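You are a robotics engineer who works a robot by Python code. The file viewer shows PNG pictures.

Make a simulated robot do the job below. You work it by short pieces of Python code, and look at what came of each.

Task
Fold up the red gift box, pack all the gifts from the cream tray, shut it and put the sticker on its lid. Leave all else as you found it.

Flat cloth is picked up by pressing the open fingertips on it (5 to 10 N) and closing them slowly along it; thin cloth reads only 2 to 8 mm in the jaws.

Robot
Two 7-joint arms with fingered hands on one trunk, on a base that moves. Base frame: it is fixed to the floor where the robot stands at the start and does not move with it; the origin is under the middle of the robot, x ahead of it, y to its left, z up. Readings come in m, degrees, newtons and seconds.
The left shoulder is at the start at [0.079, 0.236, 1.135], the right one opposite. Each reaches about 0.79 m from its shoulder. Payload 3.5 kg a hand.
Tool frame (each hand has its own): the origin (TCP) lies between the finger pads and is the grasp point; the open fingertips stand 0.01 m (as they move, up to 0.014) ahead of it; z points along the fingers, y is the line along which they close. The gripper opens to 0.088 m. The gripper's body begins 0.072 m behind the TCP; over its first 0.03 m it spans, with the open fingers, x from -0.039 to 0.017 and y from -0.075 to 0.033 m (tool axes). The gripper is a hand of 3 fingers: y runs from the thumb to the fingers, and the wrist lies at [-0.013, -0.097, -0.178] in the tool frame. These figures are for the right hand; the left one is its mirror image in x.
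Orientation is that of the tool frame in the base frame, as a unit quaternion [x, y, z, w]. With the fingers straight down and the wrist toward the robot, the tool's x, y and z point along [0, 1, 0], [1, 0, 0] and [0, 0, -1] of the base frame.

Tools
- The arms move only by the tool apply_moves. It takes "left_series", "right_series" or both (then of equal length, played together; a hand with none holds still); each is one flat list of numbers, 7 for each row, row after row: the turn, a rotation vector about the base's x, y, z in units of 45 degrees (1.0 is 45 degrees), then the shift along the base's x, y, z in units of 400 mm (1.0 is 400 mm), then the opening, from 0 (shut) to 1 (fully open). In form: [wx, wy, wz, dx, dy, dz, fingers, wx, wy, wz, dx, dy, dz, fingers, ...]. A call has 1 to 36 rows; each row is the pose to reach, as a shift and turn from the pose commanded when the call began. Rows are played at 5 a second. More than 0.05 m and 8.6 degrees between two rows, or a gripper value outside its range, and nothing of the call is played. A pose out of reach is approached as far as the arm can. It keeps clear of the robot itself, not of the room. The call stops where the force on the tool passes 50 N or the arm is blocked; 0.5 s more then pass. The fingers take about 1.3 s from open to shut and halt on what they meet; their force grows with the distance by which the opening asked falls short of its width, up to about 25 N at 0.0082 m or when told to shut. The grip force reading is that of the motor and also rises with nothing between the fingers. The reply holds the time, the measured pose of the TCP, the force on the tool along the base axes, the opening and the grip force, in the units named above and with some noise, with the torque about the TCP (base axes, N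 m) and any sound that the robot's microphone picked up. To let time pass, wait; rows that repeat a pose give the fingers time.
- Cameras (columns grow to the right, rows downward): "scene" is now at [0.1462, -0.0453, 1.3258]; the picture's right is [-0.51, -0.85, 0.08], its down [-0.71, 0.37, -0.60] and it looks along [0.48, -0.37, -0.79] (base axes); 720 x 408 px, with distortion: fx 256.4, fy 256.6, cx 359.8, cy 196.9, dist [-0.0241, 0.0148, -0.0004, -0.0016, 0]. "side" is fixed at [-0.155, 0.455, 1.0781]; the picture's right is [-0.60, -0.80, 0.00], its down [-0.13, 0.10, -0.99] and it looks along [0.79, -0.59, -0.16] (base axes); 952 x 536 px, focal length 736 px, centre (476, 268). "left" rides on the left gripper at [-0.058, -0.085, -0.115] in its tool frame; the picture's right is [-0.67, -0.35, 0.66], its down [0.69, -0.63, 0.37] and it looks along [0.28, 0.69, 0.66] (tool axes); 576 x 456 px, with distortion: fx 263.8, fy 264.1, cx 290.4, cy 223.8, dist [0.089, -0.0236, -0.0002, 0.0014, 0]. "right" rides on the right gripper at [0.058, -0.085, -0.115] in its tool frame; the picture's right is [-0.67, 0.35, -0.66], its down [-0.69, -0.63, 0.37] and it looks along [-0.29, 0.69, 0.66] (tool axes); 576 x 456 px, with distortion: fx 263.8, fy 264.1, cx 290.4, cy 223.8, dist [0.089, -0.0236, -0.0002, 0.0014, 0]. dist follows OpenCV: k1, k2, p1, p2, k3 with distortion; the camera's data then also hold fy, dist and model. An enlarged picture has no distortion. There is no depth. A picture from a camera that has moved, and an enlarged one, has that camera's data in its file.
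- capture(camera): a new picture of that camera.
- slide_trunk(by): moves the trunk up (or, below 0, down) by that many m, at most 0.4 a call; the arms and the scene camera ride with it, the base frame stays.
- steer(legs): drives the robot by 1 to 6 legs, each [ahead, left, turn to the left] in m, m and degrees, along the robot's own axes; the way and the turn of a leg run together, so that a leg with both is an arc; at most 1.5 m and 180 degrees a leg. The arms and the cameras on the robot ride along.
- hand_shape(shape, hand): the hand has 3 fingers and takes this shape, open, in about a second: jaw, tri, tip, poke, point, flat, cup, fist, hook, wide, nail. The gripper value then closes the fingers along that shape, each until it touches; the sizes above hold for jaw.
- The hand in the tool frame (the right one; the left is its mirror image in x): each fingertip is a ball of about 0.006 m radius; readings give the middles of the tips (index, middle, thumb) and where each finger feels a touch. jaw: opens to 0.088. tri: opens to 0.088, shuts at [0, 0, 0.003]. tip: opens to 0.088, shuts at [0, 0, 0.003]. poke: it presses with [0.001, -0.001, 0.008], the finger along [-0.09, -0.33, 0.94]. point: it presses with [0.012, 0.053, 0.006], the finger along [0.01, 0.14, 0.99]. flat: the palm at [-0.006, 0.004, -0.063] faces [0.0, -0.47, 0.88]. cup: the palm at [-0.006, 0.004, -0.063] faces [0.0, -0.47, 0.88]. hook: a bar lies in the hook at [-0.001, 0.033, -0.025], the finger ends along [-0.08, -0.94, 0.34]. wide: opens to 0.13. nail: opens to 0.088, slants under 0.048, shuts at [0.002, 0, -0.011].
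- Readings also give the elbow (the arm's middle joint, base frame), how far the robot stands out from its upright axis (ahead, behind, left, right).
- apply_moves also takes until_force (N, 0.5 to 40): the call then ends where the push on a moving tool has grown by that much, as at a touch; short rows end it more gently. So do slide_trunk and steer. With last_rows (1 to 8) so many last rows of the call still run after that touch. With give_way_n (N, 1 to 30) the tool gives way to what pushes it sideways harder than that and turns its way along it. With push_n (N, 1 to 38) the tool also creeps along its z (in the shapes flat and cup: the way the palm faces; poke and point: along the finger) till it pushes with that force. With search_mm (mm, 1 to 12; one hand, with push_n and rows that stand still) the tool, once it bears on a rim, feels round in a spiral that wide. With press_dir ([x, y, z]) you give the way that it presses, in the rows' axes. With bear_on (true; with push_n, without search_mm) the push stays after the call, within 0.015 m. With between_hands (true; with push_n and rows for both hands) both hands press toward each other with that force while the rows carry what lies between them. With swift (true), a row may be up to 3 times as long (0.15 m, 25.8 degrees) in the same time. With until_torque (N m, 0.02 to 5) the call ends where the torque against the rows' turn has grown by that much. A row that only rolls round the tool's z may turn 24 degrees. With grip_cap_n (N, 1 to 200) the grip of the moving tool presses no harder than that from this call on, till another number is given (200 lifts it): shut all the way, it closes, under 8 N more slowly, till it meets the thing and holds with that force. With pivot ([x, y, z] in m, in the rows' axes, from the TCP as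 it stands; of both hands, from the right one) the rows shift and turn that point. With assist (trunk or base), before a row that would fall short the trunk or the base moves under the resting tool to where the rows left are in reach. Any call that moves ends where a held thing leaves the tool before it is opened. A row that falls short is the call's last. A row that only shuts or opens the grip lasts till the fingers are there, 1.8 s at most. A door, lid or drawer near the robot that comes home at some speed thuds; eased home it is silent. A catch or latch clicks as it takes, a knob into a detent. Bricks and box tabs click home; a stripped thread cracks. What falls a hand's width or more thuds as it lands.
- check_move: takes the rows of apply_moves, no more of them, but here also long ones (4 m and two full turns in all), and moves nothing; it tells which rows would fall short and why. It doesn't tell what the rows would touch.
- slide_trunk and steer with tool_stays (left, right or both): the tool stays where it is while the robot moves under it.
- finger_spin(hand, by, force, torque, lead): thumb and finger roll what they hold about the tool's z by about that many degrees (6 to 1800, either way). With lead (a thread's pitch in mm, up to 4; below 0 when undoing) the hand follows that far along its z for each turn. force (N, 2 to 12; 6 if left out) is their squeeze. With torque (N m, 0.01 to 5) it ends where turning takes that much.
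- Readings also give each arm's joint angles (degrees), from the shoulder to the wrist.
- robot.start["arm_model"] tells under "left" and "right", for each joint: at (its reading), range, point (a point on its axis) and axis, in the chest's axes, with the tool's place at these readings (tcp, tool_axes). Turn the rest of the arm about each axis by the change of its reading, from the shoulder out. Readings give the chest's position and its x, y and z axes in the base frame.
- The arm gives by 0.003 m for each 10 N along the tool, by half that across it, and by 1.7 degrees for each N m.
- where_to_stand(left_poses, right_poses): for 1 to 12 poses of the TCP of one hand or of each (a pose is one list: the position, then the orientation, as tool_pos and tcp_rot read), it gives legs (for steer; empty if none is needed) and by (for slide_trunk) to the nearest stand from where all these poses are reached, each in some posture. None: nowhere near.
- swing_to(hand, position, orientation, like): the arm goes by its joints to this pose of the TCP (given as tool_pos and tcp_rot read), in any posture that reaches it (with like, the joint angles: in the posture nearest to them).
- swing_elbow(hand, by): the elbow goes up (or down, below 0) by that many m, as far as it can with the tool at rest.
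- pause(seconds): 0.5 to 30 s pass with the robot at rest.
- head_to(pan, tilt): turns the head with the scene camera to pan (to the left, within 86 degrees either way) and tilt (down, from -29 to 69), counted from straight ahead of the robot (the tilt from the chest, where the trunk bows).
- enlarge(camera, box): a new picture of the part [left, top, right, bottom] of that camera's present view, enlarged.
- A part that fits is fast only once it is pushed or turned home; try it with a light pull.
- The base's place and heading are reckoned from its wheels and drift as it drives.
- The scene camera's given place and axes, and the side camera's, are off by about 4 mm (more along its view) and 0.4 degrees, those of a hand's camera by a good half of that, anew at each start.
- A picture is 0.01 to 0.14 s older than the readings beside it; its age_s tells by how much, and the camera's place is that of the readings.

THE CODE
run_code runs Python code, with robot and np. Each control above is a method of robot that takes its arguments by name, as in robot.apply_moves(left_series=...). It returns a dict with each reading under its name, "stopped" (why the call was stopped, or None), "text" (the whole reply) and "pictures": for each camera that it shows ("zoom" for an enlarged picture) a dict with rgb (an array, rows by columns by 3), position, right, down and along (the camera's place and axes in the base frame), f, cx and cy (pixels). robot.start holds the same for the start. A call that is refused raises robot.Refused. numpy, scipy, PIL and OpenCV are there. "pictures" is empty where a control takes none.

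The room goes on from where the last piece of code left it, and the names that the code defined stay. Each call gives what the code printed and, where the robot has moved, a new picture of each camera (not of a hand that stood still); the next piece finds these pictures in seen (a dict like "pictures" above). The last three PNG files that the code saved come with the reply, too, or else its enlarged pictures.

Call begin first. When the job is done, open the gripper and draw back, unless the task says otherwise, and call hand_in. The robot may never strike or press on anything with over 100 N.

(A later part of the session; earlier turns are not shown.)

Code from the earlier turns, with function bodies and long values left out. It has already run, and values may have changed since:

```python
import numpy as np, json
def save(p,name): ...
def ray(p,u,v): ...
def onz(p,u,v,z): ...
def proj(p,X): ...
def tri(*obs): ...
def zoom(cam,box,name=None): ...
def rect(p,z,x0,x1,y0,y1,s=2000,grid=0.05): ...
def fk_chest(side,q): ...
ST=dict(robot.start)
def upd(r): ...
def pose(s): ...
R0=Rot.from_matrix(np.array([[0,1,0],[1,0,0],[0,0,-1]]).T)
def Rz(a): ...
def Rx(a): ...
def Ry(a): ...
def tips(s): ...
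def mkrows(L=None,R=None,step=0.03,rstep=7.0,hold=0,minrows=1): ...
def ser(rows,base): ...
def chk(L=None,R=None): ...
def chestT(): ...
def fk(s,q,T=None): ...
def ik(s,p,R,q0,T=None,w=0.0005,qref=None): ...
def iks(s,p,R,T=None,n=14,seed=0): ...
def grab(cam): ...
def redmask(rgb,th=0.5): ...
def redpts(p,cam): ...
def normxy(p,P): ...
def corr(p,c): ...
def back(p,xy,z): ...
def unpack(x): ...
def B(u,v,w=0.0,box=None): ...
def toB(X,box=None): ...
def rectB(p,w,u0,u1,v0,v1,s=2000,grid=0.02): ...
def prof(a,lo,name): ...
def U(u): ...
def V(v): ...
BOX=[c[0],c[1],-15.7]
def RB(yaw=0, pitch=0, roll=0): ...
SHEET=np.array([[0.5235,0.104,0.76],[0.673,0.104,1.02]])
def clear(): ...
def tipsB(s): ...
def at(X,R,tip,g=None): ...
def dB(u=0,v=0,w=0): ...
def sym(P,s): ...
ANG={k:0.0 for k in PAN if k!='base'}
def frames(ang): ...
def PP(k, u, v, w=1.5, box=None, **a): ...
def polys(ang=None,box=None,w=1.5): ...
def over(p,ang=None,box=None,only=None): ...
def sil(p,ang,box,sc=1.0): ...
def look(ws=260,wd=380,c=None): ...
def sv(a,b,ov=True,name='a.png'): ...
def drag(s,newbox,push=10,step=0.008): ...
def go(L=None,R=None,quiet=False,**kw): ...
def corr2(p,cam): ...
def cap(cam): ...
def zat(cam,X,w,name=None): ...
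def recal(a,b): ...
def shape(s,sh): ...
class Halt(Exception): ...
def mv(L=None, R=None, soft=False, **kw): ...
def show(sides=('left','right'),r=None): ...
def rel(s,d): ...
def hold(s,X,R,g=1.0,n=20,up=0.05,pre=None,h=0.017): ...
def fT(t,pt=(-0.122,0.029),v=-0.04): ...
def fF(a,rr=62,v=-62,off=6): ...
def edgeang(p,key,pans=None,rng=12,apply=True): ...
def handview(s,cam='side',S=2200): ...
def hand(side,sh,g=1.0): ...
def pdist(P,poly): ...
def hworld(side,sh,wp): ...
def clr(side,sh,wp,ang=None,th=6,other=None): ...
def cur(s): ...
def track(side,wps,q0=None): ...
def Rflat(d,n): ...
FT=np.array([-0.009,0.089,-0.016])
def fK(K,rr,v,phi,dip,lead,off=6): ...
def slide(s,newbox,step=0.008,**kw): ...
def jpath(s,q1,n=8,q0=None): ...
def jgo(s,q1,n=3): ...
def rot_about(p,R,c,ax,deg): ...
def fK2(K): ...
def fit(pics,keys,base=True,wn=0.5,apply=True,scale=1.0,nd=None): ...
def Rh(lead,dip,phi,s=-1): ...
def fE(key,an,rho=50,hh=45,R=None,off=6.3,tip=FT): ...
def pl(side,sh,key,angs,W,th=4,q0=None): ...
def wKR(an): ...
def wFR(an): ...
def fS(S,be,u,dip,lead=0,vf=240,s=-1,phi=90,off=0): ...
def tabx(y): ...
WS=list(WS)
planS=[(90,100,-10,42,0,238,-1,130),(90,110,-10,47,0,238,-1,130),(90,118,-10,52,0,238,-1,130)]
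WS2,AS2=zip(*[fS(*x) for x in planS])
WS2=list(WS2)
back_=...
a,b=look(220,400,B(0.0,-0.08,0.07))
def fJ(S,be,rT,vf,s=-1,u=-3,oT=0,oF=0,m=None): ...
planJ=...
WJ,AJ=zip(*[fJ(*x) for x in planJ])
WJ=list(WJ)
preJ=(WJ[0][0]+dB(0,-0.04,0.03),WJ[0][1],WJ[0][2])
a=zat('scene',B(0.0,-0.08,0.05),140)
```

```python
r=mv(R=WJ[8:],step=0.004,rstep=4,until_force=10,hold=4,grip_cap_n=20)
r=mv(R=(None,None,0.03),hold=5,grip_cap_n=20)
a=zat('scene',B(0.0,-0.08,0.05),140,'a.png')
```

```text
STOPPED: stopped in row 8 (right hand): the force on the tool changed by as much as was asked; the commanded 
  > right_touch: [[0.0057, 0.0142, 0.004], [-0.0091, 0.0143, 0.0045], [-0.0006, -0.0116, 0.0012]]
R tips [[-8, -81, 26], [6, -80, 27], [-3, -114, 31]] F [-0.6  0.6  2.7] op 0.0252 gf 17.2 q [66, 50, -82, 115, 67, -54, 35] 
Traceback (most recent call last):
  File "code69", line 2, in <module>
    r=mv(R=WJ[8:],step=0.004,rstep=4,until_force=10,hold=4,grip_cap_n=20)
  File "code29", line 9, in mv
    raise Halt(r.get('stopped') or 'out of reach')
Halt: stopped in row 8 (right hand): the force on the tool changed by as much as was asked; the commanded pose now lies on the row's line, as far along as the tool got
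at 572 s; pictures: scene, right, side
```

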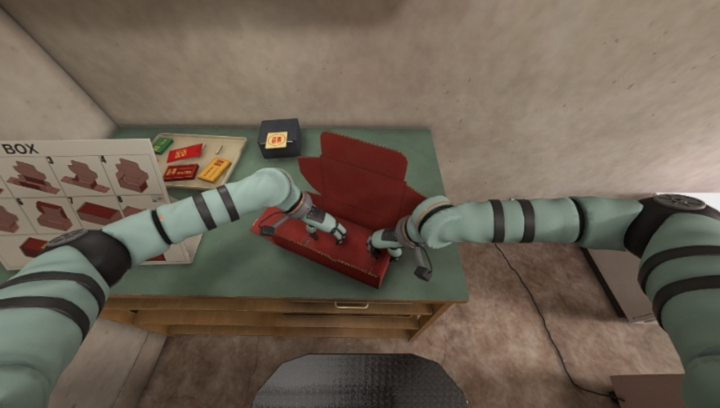

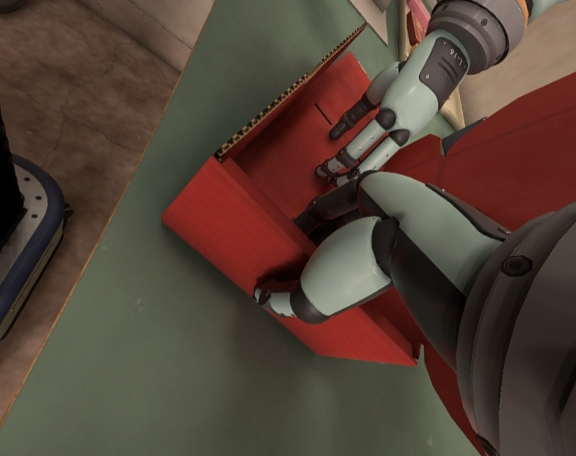

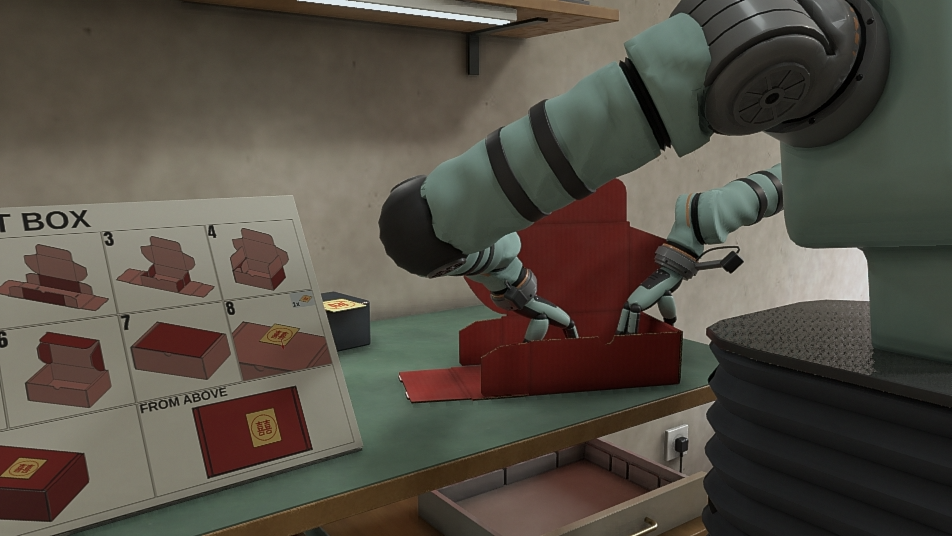

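```python
a=zat('scene',B(0.0,-0.09,0.03),100)
c=zat('right',B(-0.04,-0.095,0.04),200)
l=cap('left'); l=zat('left',B(-0.0,-0.09,0.03),200)
save(a,'a.png'); save(np.hstack([c['rgb'],l['rgb']]),'b.png'); show()
```

```text
L tips [[-5, 25, 10], [7, 31, 10], [-16, 82, 10]] F [-0.9 -0.7 22.2] op 0.0444 gf 1.6 q [54, 44, -61, 90, 110, -67, -38] clr 0.13
R tips [[-8, -81, 26], [6, -80, 27], [-3, -114, 31]] F [-0.6  0.6  2.7] op 0.0252 gf 17.2 q [66, 50, -82, 115, 67, -54, 35]
at 572 s; pictures: a.png, b.png
```

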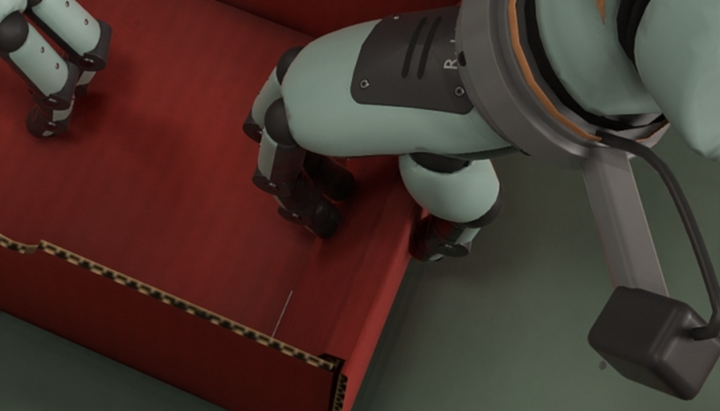

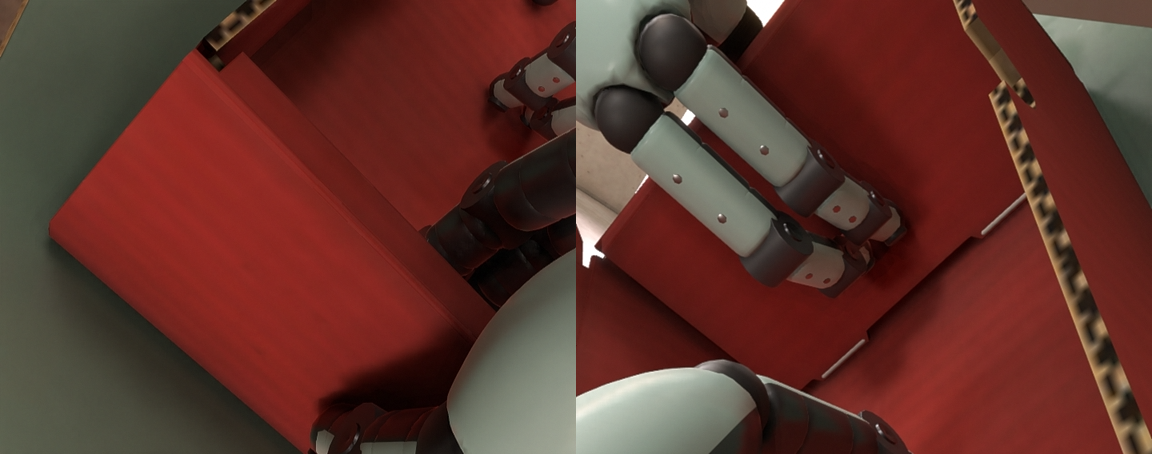

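```python
p,R=pose('right')
r=mv(R=[(p+dB(0,-0.001,0.001),R,0.22),(p+dB(0,-0.003,0.002),R,0.16),(p+dB(0,-0.005,0.002),R,0.10)],minrows=2,hold=4,grip_cap_n=25,until_force=12)
l=zat('left',B(-0.0,-0.09,0.03),200,'b.png')
```

```text
> right_touch: [[0.005, 0.0051, 0.0032], [-0.0081, 0.0044, 0.0021], [0.0, -0.0048, 0.0007]]
  > heard: click, click, click, click
R tips [[-7, -96, 28], [6, -95, 30], [-3, -113, 32]] F [ 0.5 -1.3 -0.4] op 0.0127 gf 12.5 q [65, 51, -82, 116, 67, -54, 35]
at 575 s; pictures: scene, right, side, b.png
```

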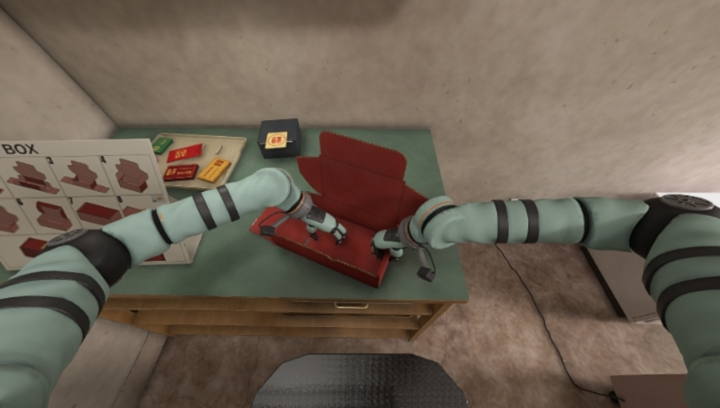

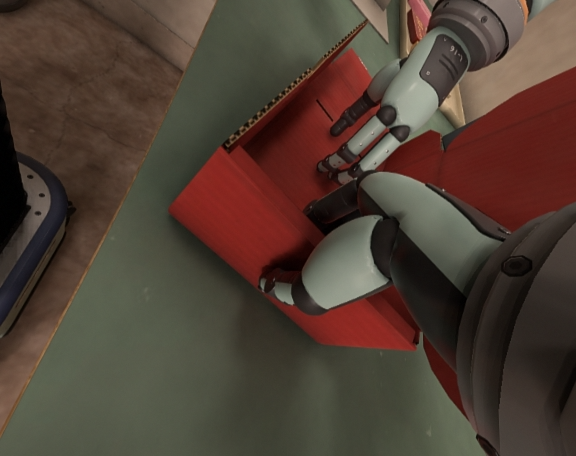

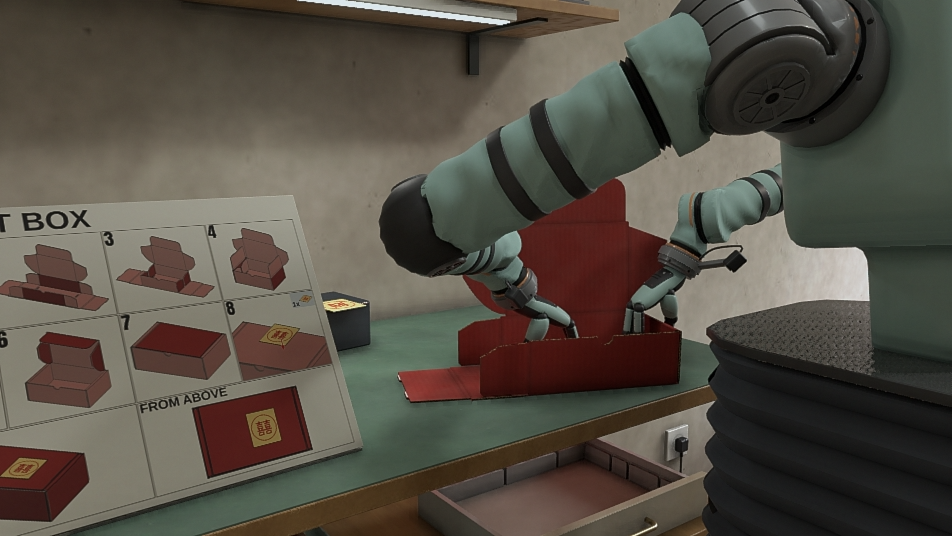

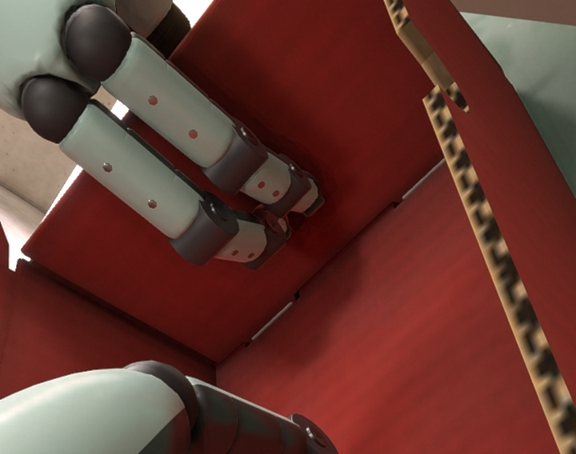

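```python
r=mv(R=(None,None,0.4),hold=3,minrows=3)
l=zat('left',B(-0.0,-0.09,0.03),200,'b.png')
r=mv(L=[rel('left',[0,0,0.10]),(pose('left')[0]+dB(-0.06,0.08,0.14),Rz(-60)*R0)],step=0.02)
ANG.update(SR=90,MR=90,IR=90); a,b=look(260,420,B(0.0,0,0.08)); fit([a,b],['K','lid','WR','WL']); sv(a,b)
```

```text
R tips [[-8, -83, 27], [6, -83, 27], [-2, -129, 32]] F [-0.8 -0.7 -0.4] op 0.0333 gf 0.0 q [65, 51, -82, 116, 68, -54, 35] 
L tips [[-49, 116, 142], [-40, 128, 142], [-91, 153, 142]] F [-0.9 -0.9  0.3] op 0.0432 gf 0.1 q [53, 77, -54, 124, 95, -54, 13] clr 0.17
box [  0.5619  -0.2807 -24.35  ] {'K': 87.8, 'lid': -2.3, 'WR': -17.5, 'WL': -1.0}
at 580 s; pictures: scene, right, left, side, b.png, a.png
```

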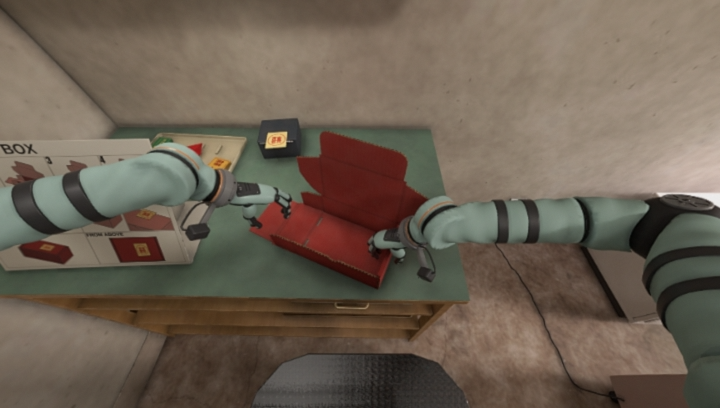

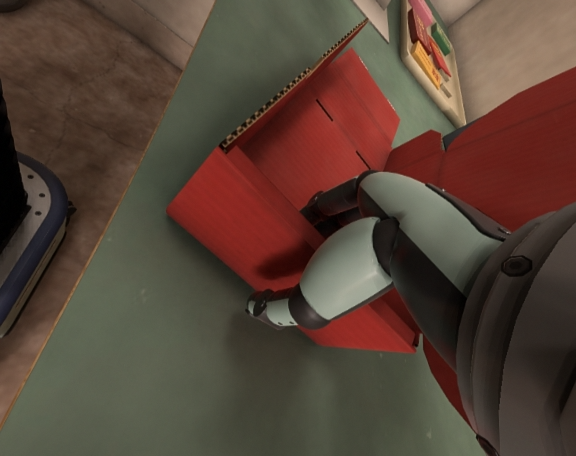

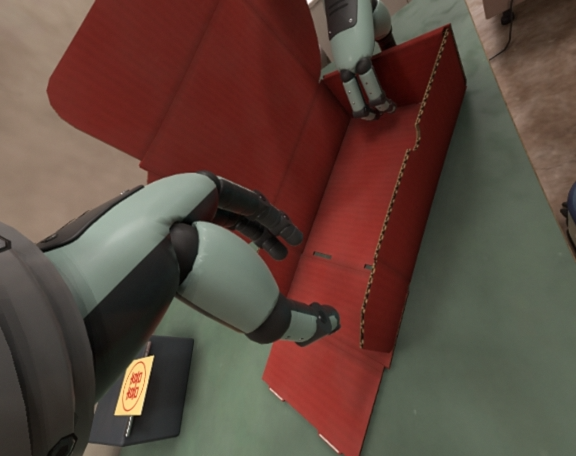

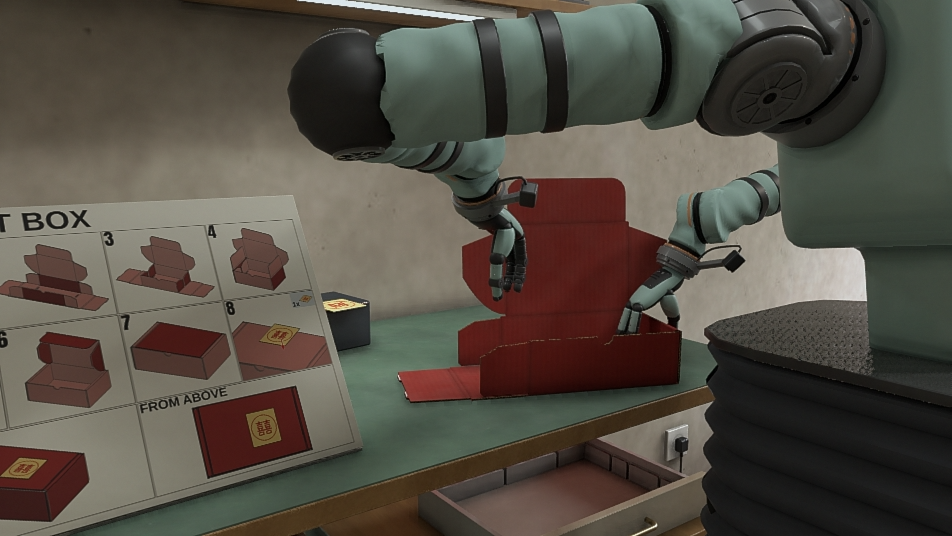

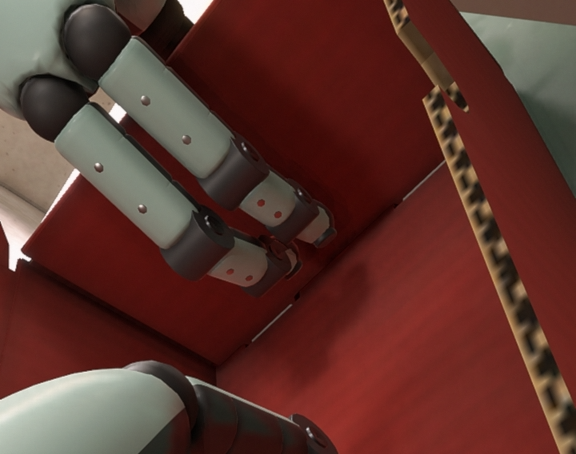

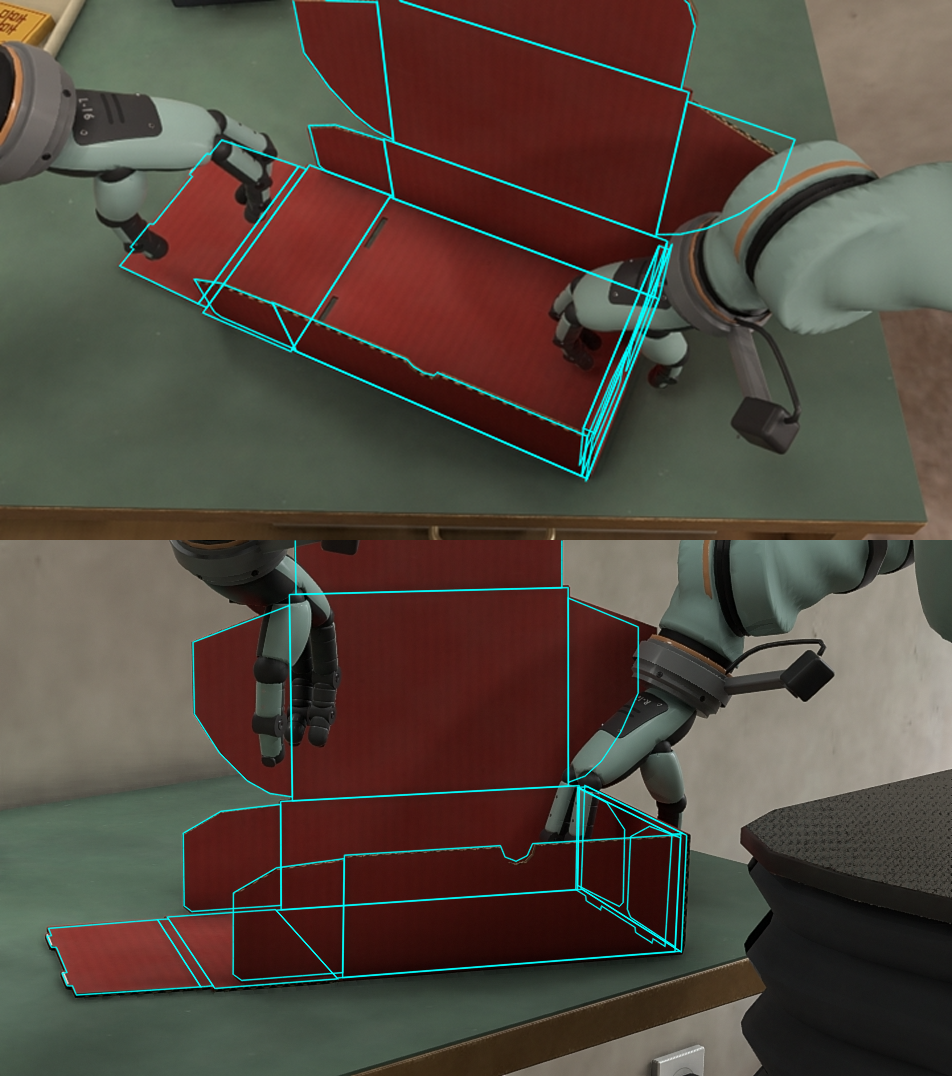

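```python
ANG['WR']=3
r=mv(L=(pose('left')[0]+[-0.02,0.05,0.03],),quiet=True)
r=mv(R=(B(-0.003,-0.1055,0.036),RB(90),0.4),step=0.005,hold=1,quiet=True)
r=mv(R=(None,None,0.0),hold=4,grip_cap_n=18)
nb=[0.562,-0.395,24]
p,R=pose('right'); chk(R=(B(*toB(p),box=nb),Rz(nb[2]-BOX[2])*R))
slide('right',nb)
a,b=look(260,420,B(0.0,0,0.08)); fit([a,b],['K','lid']); sv(a,b)
```

```text
> right_touch: [[0.0066, 0.0052, 0.003], [-0.0078, 0.005, 0.0035], [0.0005, -0.0048, 0.002]]
R tips [[-10, -98, 34], [3, -98, 34], [-5, -115, 34]] F [ 0.4 -0.2  0. ] op 0.006 gf 17.9 q [60, 54, -79, 119, 60, -48, 35] 
every row is in reach
right fingertips at the last pose, as now bent (base frame): [[0.592, -0.49, 0.794], [0.605, -0.484, 0.794], [0.604, -0.502, 0.795]]
  > right_touch: [[0.0063, 0.0053, 0.0027], [-0.0081, 0.0044, 0.0026], [0.0008, -0.0053, 0.0019]]
R tips [[-12, -101, 32], [2, -100, 33], [-8, -118, 34]] F [ 0.3  0.2 -0.6] op 0.0054 gf 18.5 q [66, 54, -75, 80, 141, -76, -69] 
box [ 0.5708 -0.3948 18.7   ] {'K': 87.1, 'lid': -1.8}
at 592 s; pictures: scene, right, left, side, a.png
```

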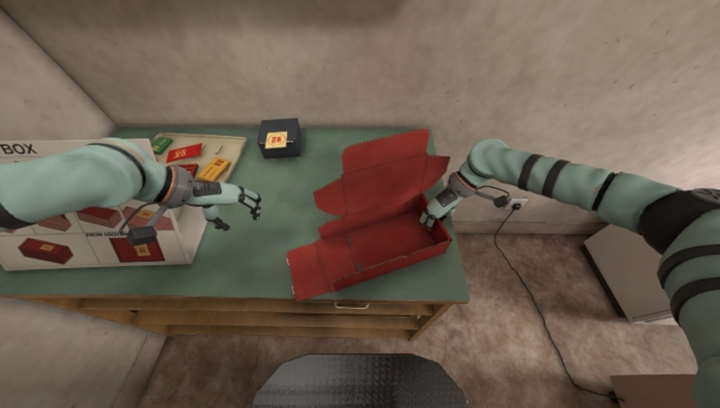

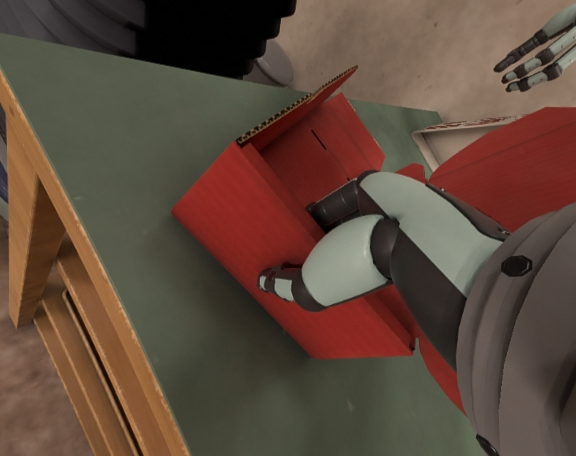

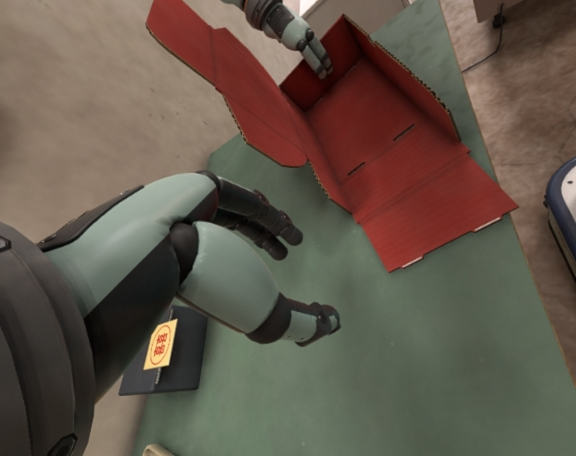

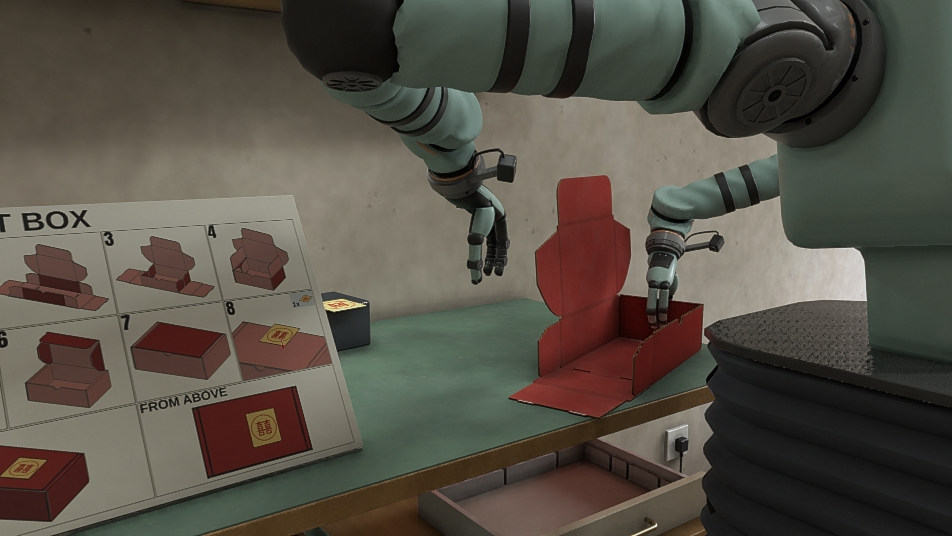

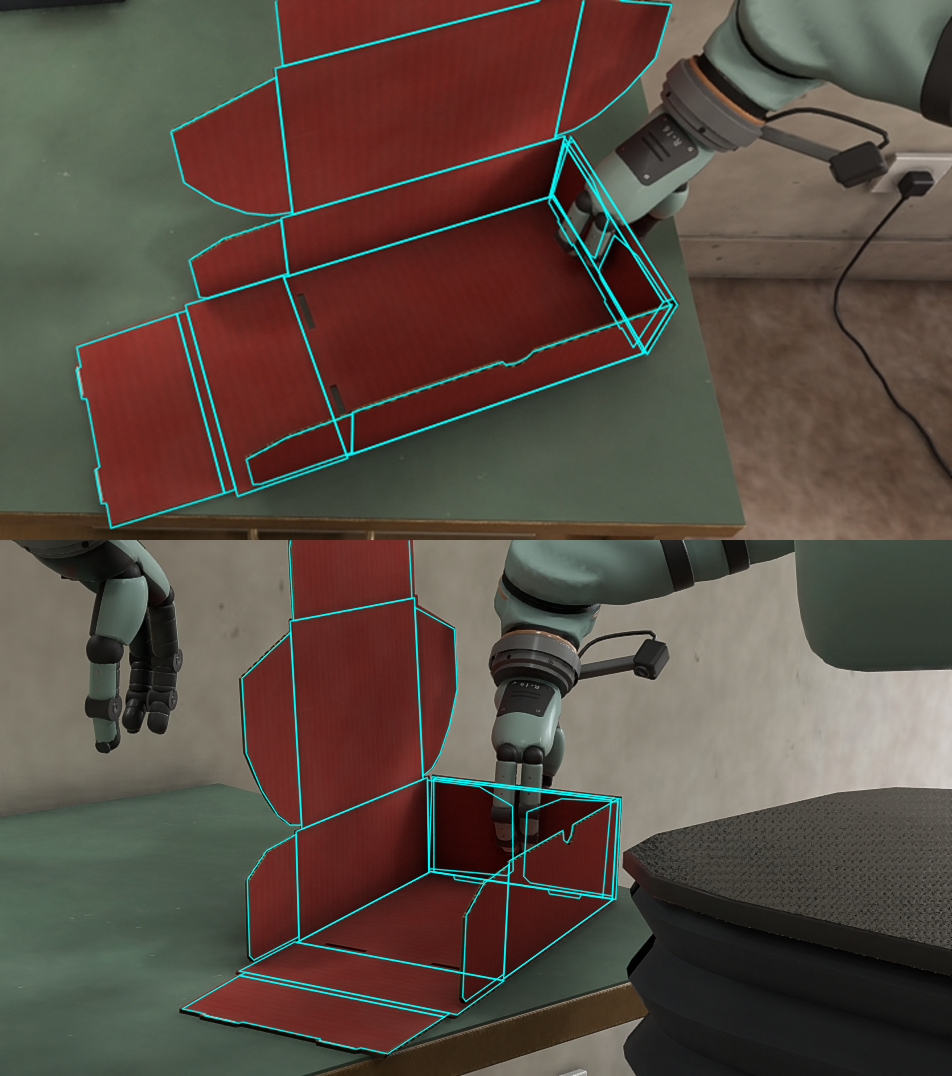

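```python
slide('right',[0.557,-0.397,22.5])
r=mv(R=(None,None,0.4),hold=3,minrows=2,grip_cap_n=200,quiet=True)
r=mv(R=[rel('right',[0,0,0.075]),(pose('right')[0]+dB(-0.03,-0.02,0.11),Rz(80)*R0)],step=0.015)
r=upd(robot.steer(legs=[[0.0,-0.065,0]])); print(ST['robot x, y, heading'])
a,b=look(260,420,B(0.0,0,0.08)); fit([a,b],['K','lid']); recal(a,b)
w=(B(-0.008,-0.022,0.012),RB(78),0.8); print(clr('right','jaw',w,th=10)); chk(R=[(B(-0.008,-0.022,0.12),RB(78),0.8),w])
hold('right',B(-0.008,-0.022),RB(78),g=0.8,n=24,up=0.11)
shape('left','flat')
a,b=look(260,420,B(0.0,0,0.08)); fit([a,b],['K','lid']); sv(a,b)
```

```text
> right_touch: [[0.0062, 0.0052, 0.0022], [-0.0077, 0.0038, 0.0026], [0.0011, -0.0044, 0.0017]]
R tips [[-10, -98, 34], [4, -98, 34], [-4, -114, 35]] F [ 0.5 -0.6  0. ] op 0.0054 gf 18.0 q [67, 54, -77, 80, 142, -77, -71] 
R tips [[-25, -102, 145], [-13, -108, 144], [-46, -145, 146]] F [ 0.4  1.3 -0.5] op 0.0348 gf 0.0 q [73, 79, -76, 110, 129, -52, -35] 
[0.1275, -0.3733, -0.7]
box [ 0.5582 -0.3963 21.8   ] {'K': 86.6, 'lid': -0.6}
box [ 0.5585 -0.3963 21.8   ] {}
box [ 0.5582 -0.3963 21.8   ] {}
base:idxT+1,midT+1,thT+2 TABLE:idxT+3
every row is in reach
right fingertips at the last pose, as now bent (base frame): [[0.551, -0.396, 0.769], [0.565, -0.393, 0.769], [0.564, -0.441, 0.77]]
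  > right_touch: [-, [-0.0072, 0.0406, 0.01], [0.0033, -0.048, 0.0077]]
R tips [[-4, 20, 9], [9, 17, 9], [-17, -62, 10]] F [-2.  -2.9 25. ] op 0.0703 gf 0.0 q [68, 42, -82, 91, 115, -48, -41] 
box [ 0.5585 -0.3958 21.8   ] {'K': 87.1, 'lid': -1.3}
at 606 s; pictures: scene, right, left, side, a.png
```

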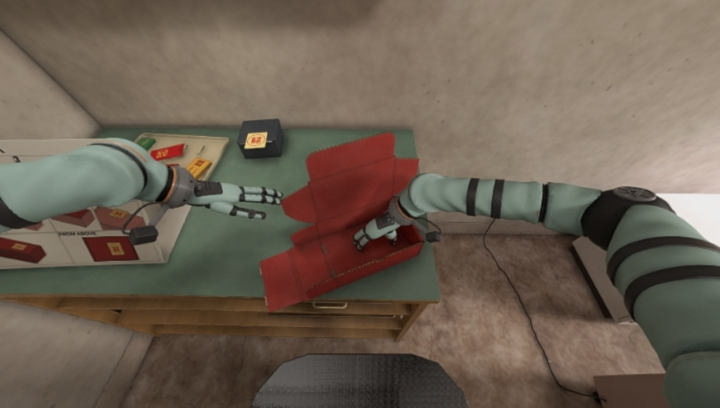

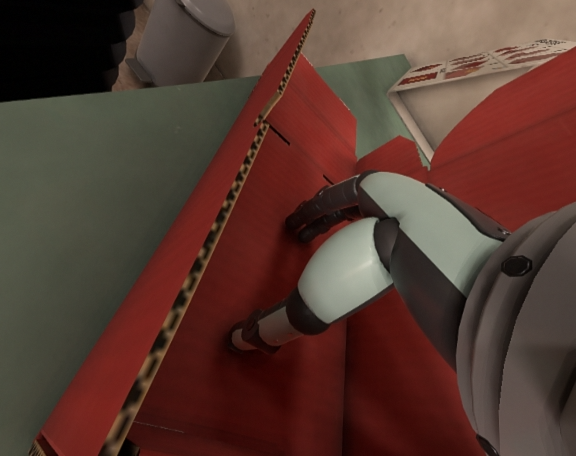

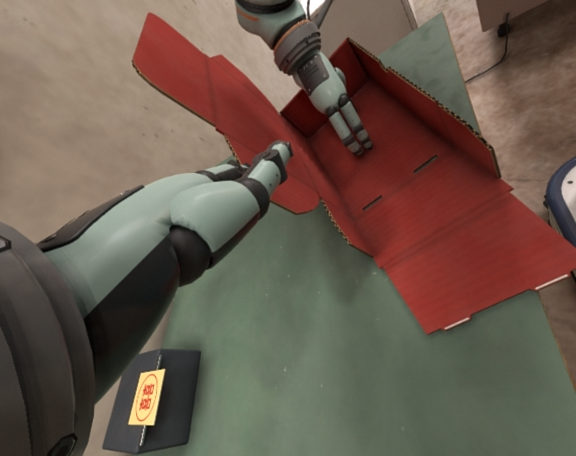

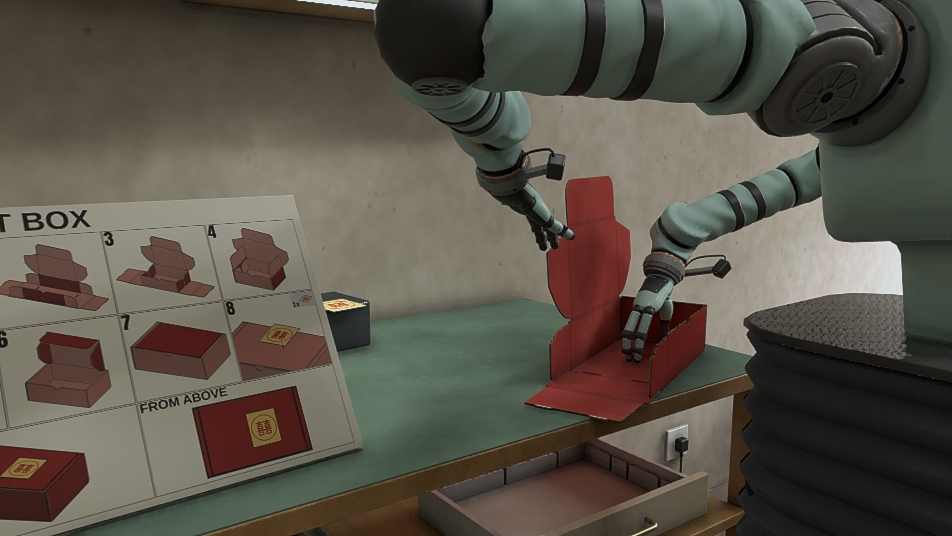

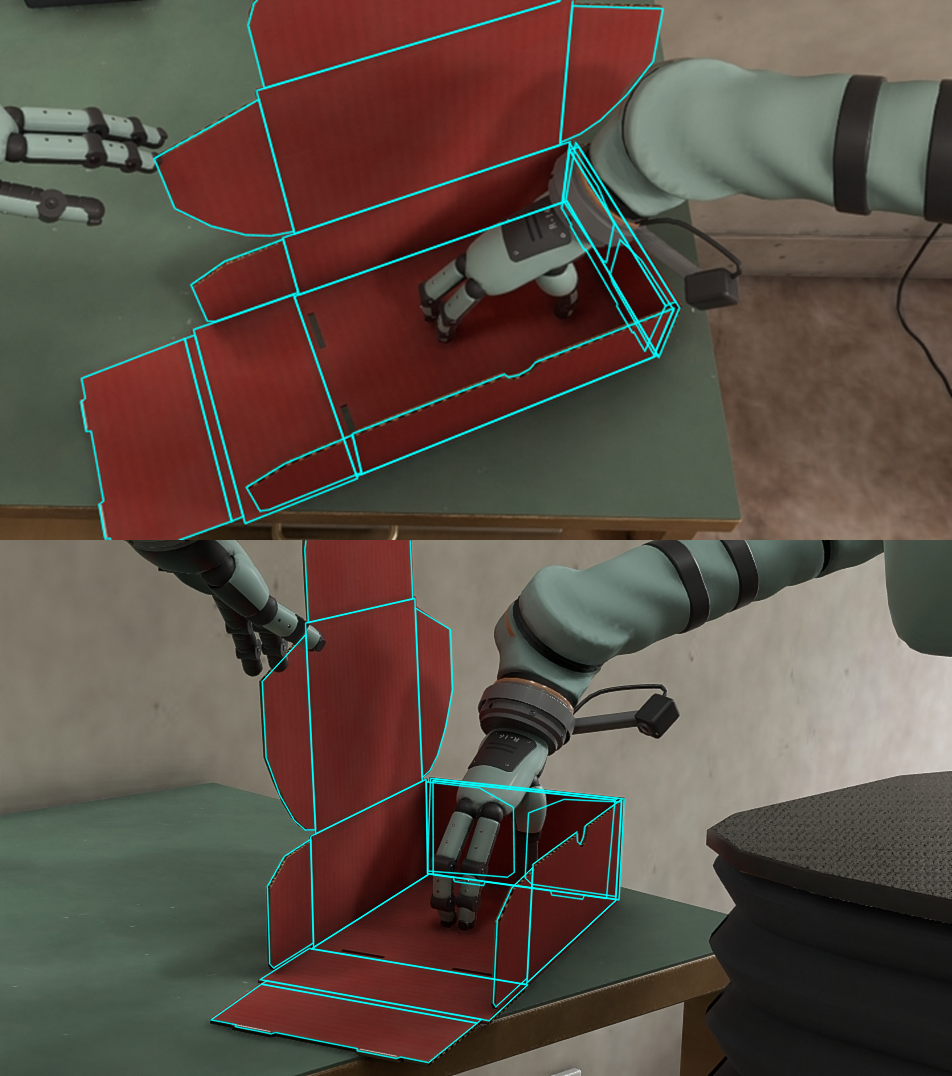

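```python
SH_P=np.array([SHEET[0]+(SHEET[1]-SHEET[0])*t+[0,yy,0] for t in np.linspace(0,1,16) for yy in np.arange(0,0.55,0.02)]+[[x,0.104+yy,0.762] for x in np.arange(0.53,0.72,0.02) for yy in (0,0.05)])
def clearq(q,T=None):
    p,R,pts=fk('left',q,T); camp=p+R@[-0.062,-0.093,-0.122]
    segs=[(pts[1],pts[3],0.055),(pts[3],pts[5],0.05),(pts[5],p,0.03),(pts[6],camp,0.02)]; best=9
    for p0,p1,rad in segs:
        P=p0+(p1-p0)*np.linspace(0,1,12)[:,None]; best=min(best,np.min(np.linalg.norm(SH_P[None]-P[:,None],axis=2))-rad)
    return round(best,3)
def clear(): return clearq(ST['left_joint angles'])
def pl(side,sh,key,angs,W,th=4,q0=None):
    o='left' if side=='right' else 'right'
    for an,w,t in zip(angs,W,track(side,W,q0)): print(an if not isinstance(an,dict) else list(an.values()),t[0],('IKERR %.2f'%t[1] if t[1]>0.01 else ''),('sheet %.2f'%clearq(t[0]) if side=='left' else ''),clr(side,sh,w,{key:an} if not isinstance(an,dict) else an,th=th,other=cur(o)))
FTL=FT*[-1,1,1]; ANG['K']=88
def wKL(an): return fE('KL',an,rho=54,hh=16,R=Rh(8-min(an,120)*0.15,22,98,1),tip=FTL)
def wFL(an): return fE('FL',an,rho=54,hh=16,R=Rh(-16+min(an,120)*0.09,22,90,1),tip=FTL)
preL=(wKL(-12)[0]+dB(0.0,0.035,0.06),wKL(-12)[1],1.0)
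qm=[61,63,-96,79,-23,78,125]
pl('left','flat','KL',[0,0,45,127],[preL,wKL(0),wKL(45),wKL(127)],q0=qm)
pl('left','flat','FL',[0,45,130],[wFL(0),wFL(45),wFL(130)],q0=[14,69,-70,126,5,9,111])
q1,e=ik('left',preL[0],preL[1],np.array(qm,float),w=0.003)
for q,p,R,el in jpath('left',q1,6): print(q.round(),p.round(2),clearq(q),clr('left','flat',(p,R,1.0),th=30))
```

```text
0 [66, 72, -97, 82, -30, 81, 124]  sheet 0.02 
0 [61, 63, -97, 77, -27, 74, 122]  sheet 0.04 KL:idxT-2,midT+0,idxD+1
45 [56, 69, -95, 94, -19, 53, 126]  sheet 0.09 KL:idxT-1,midT+0
127 [53, 64, -89, 106, -9, 24, 134]  sheet 0.16 KL:midT+0
0 [23, 75, -76, 125, 3, 15, 115]  sheet 0.23 FL:midM-2,midD-2,midT+0
45 [37, 74, -84, 117, -2, 24, 123]  sheet 0.18 FL:midT+0,idxT+3,midD+4
130 [52, 63, -92, 108, -4, 26, 133]  sheet 0.17 FL:midT+0,idxT+1
[ 52.  87. -57. 120.  85. -28.  21.] [ 0.6  -0.15  0.93] 0.169 
[ 54.  84. -65. 112.  62.  -6.  42.] [ 0.65 -0.15  0.94] 0.134 
[ 57.  81. -73. 105.  39.  16.  62.] [ 0.66 -0.17  0.94] 0.103 
[ 60.  78. -81.  97.  16.  37.  83.] [ 0.62 -0.18  0.93] 0.074 
[ 63.  75. -89.  90.  -7.  59. 103.] [ 0.56 -0.17  0.9 ] 0.047 
[ 66.  72. -97.  82. -30.  81. 124.] [ 0.5  -0.13  0.87] 0.021 KL:midT+27
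at 606 s; pictures: none, as the robot has not moved
```

```python
def wKL(an): return fE('KL',an,rho=55,hh=16,R=Rh(-3-min(max(an,0),120)*0.05,36-min(max(an,0),120)*0.08,100,1),tip=FTL)
preL=(wKL(-16)[0]+dB(0.0,0.02,0.05),wKL(-16)[1],1.0)
pl('left','flat','KL',[0,0,0,20,45,127],[preL,wKL(-16),wKL(0),wKL(20),wKL(45),wKL(127)],q0=qm)
q1,e=ik('left',preL[0],preL[1],np.array(qm,float),w=0.003)
pre2=(preL[0]+dB(0,0.02,0.09),preL[1],1.0)
q2,e=ik('left',pre2[0],pre2[1],q1,w=0.003)
for q,p,R,el in jpath('left',q2,6): print(q.round(),p.round(2),clearq(q),clr('left','flat',(p,R,1.0),th=30))
```

```text
0 [75, 78, -103, 100, -30, 51, 151]  sheet 0.08 
0 [69, 70, -102, 93, -28, 48, 148]  sheet 0.08 
0 [69, 71, -102, 97, -27, 45, 149]  sheet 0.10 KL:idxT-4,idxD-2,idxM-1
20 [66, 73, -101, 102, -26, 40, 148]  sheet 0.11 KL:idxT-5,idxD-2,midT+0
45 [63, 73, -99, 107, -24, 34, 147]  sheet 0.13 KL:idxT-5,idxD+0,midT+0
127 [58, 64, -93, 108, -19, 21, 148]  sheet 0.17 KL:midT+0,idxT+4
[ 55.  90. -58. 124.  84. -32.  27.] [ 0.59 -0.15  0.95] 0.191 
[ 61.  90. -67. 121.  60. -14.  53.] [ 0.63 -0.16  0.98] 0.175 
[ 67.  90. -76. 118.  36.   4.  80.] [ 0.63 -0.18  1.  ] 0.159 
[ 73.  90. -85. 115.  12.  22. 106.] [ 0.59 -0.2   1.  ] 0.142 
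[ 79.  90. -94. 112. -12.  41. 132.] [ 0.55 -0.19  0.99] 0.126 
[  85.   90. -102.  109.  -35.   59.  159.] [ 0.5  -0.15  0.96] 0.112 WL:idxT+25
at 606 s; pictures: none, as the robot has not moved
```

```python
def wKL(an): return fE('KL',an,rho=55,hh=16,R=Rh(-3-min(max(an,0),120)*0.05,34-min(max(an,0),120)*0.08,84,1),tip=FTL)
preL=(wKL(-16)[0]+dB(0.0,0.02,0.04),wKL(-16)[1],1.0)
pre2=(preL[0]+dB(0,0.035,0.07),preL[1],1.0)
q2,e=ik('left',pre2[0],pre2[1],q1,w=0.003)
pl('left','flat','KL',[0,0,0,0,20,45,127],[pre2,preL,wKL(-16),wKL(0),wKL(20),wKL(45),wKL(127)],q0=q2,th=8)
print([(clearq(q),clr('left','flat',(p,R,1.0),th=25)) for q,p,R,el in jpath('left',q2,6)])
```

```text
0 [77, 88, -102, 105, -25, 60, 154]  sheet 0.09 
0 [69, 76, -101, 97, -21, 54, 151]  sheet 0.07 
0 [66, 69, -100, 91, -19, 52, 149]  sheet 0.08 
0 [65, 71, -100, 95, -19, 49, 149]  sheet 0.08 KL:idxT+0,midT+0,idxD+2
20 [62, 73, -99, 99, -17, 45, 147]  sheet 0.09 KL:idxT-1,midT+0,idxD+3
45 [58, 73, -96, 104, -14, 40, 145]  sheet 0.12 KL:idxT-1,midT+0,idxD+4
127 [52, 63, -88, 105, -7, 28, 143]  sheet 0.16 KL:midT+0,idxT+2,midD+5
[(np.float64(0.186), ''), (np.float64(0.164), ''), (np.float64(0.143), ''), (np.float64(0.123), ''), (np.float64(0.103), ''), (np.float64(0.087), '')]
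at 606 s; pictures: none, as the robot has not moved
```

```python
jgo('left',q2,4)
r=go(L=[pre2,preL],step=0.015,quiet=True)
r=mv(L=wKL(-16),step=0.008,until_force=4,hold=1)
r=mv(L=[wKL(x) for x in (0,15,30,45,60,75,90)],step=0.006,until_force=7,hold=2)
r=mv(L=[wKL(x) for x in (105,116,125)],step=0.005,until_force=7,hold=3)
r=mv(L=[wKL(115),wKL(100),wKL(85),wKL(72),(wKL(72)[0]+dB(0,0.06,0.02),wKL(72)[1])],step=0.008,hold=1,quiet=True)
ANG['KL']=86; a=zat('scene',B(0.0,0.10,0.04),130); edgeang(a,'KL',rng=15); save(np.vstack([a['rgb'],over(a)]),'a.png')
```

```text
[ 56.  89. -62. 122.  74. -23.  39.] -> [ 53.  90. -59. 122.  75. -24.  39.]
[ 63.  89. -76. 116.  41.   5.  78.] -> [ 64.  90. -77. 116.  44.   6.  74.]
[ 70.  89. -89. 110.   8.  33. 116.] -> [ 70.  90. -89. 112.   8.  33. 116.]
[  77.   88. -102.  105.  -25.   60.  154.] -> [  78.   90. -103.  106.  -25.   60.  154.]
L tips [[94, 156, 38], [93, 158, 16], [95, 173, 80]] F [-0.1  0.  -0.5] op 0.0 gf 0.0 q [67, 70, -101, 92, -19, 52, 148] clr 0.07
  > left_touch: [[-0.0141, 0.0868, -0.0206], [0.006, 0.0964, -0.0163], -]
L tips [[16, 113, 40], [14, 113, 18], [14, 137, 80]] F [ 0.2  1.  -0.1] op 0.0 gf 0.1 q [54, 70, -92, 109, -7, 30, 141] clr 0.15
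  > left_touch: [-, [0.0062, 0.0962, -0.016], -]
L tips [[19, 79, 39], [18, 79, 17], [15, 104, 78]] F [-0.3  0.9  0.9] op 0.0 gf 0.0 q [53, 64, -90, 106, -4, 27, 141] clr 0.16
KL edge angle 84.0 score 17.4
at 627 s; pictures: scene, right, left, side, a.png
```

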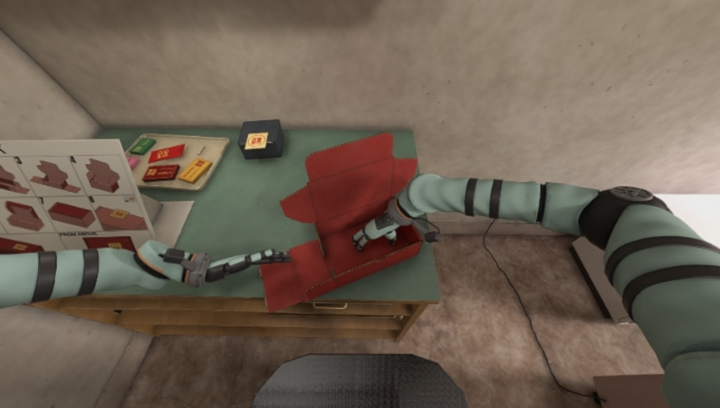

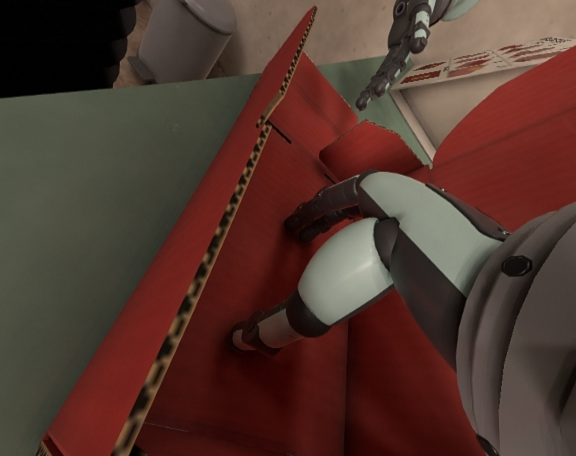

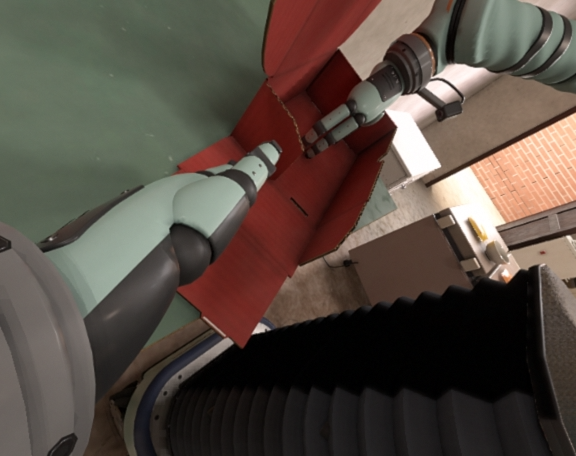

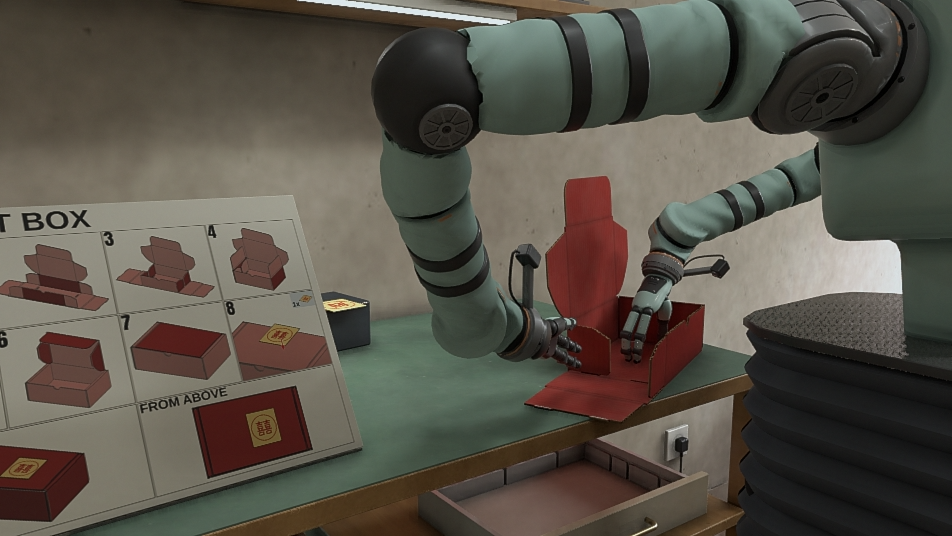

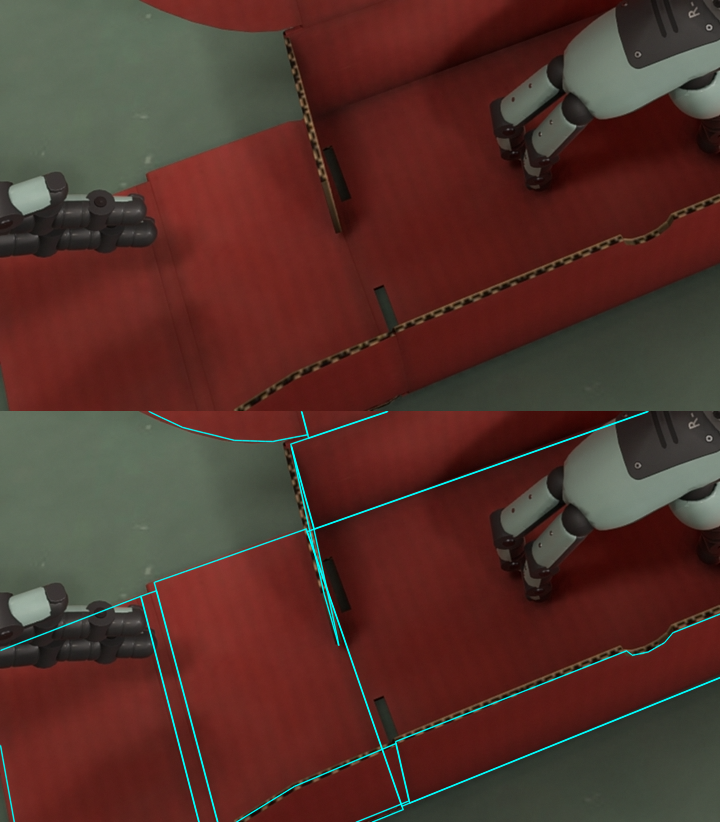

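```python
ANG['KL']=87; a,b=look(260,420,B(0.0,0.03,0.08)); fit([a,b],['K','lid'],scale=0.5)
def wFL(an): return fE('FL',an,rho=54,hh=16,R=Rh(-16+min(an,120)*0.09,22,90,1),tip=FTL)
pre=[(pose('left')[0]+dB(-0.02,0.03,0),None),(wFL(-12)[0]+dB(0.0,0.04,0.015),wFL(-12)[1])]
chk(L=pre+[wFL(x) for x in (-12,0,45,90,128)])
r=mv(L=pre+[wFL(-12)],step=0.012,rstep=4,until_force=4,hold=1)
r=mv(L=[wFL(x) for x in (0,15,30,45,60,75,90)],step=0.006,until_force=7,hold=2)
r=mv(L=[wFL(x) for x in (105,118,128)],step=0.005,until_force=7,hold=3)
r=mv(L=[wFL(115),wFL(100),wFL(85),wFL(75),(wFL(75)[0]+dB(0,0.07,0.04),wFL(75)[1])],step=0.008,hold=1,quiet=True)
ANG['FL']=88; a=zat('scene',B(0.0,0.10,0.04),130); edgeang(a,'FL',rng=15); save(np.vstack([a['rgb'],over(a)]),'a.png')
```

```text
box [ 0.5591 -0.3933 22.3   ] {'K': 86.6, 'lid': -0.9}
every row is in reach
left fingertips at the last pose, as now bent (base frame): [[0.508, -0.328, 0.799], [0.51, -0.328, 0.778], [0.496, -0.304, 0.836]]
L tips [[-89, 156, 39], [-87, 156, 17], [-100, 181, 76]] F [ 0.6  0.7 -0.9] op 0.0 gf 0.1 q [20, 74, -76, 127, 11, 12, 106] clr 0.24
  > left_touch: [-, [0.0058, 0.0969, -0.017], -]
L tips [[-15, 116, 39], [-14, 114, 18], [-21, 142, 76]] F [-0.2  0.7  0.2] op 0.0 gf 0.1 q [49, 69, -93, 111, 3, 27, 122] clr 0.17
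  > left_touch: [[-0.0121, 0.0826, -0.0156], [0.0075, 0.0907, -0.0123], -]
L tips [[-21, 78, 39], [-20, 78, 18], [-25, 105, 76]] F [ 0.8  0.4 -0.7] op 0.0 gf 0.0 q [54, 64, -95, 109, 3, 26, 126] clr 0.17
FL edge angle 87.0 score 16.2
at 647 s; pictures: scene, left, side, a.png
```

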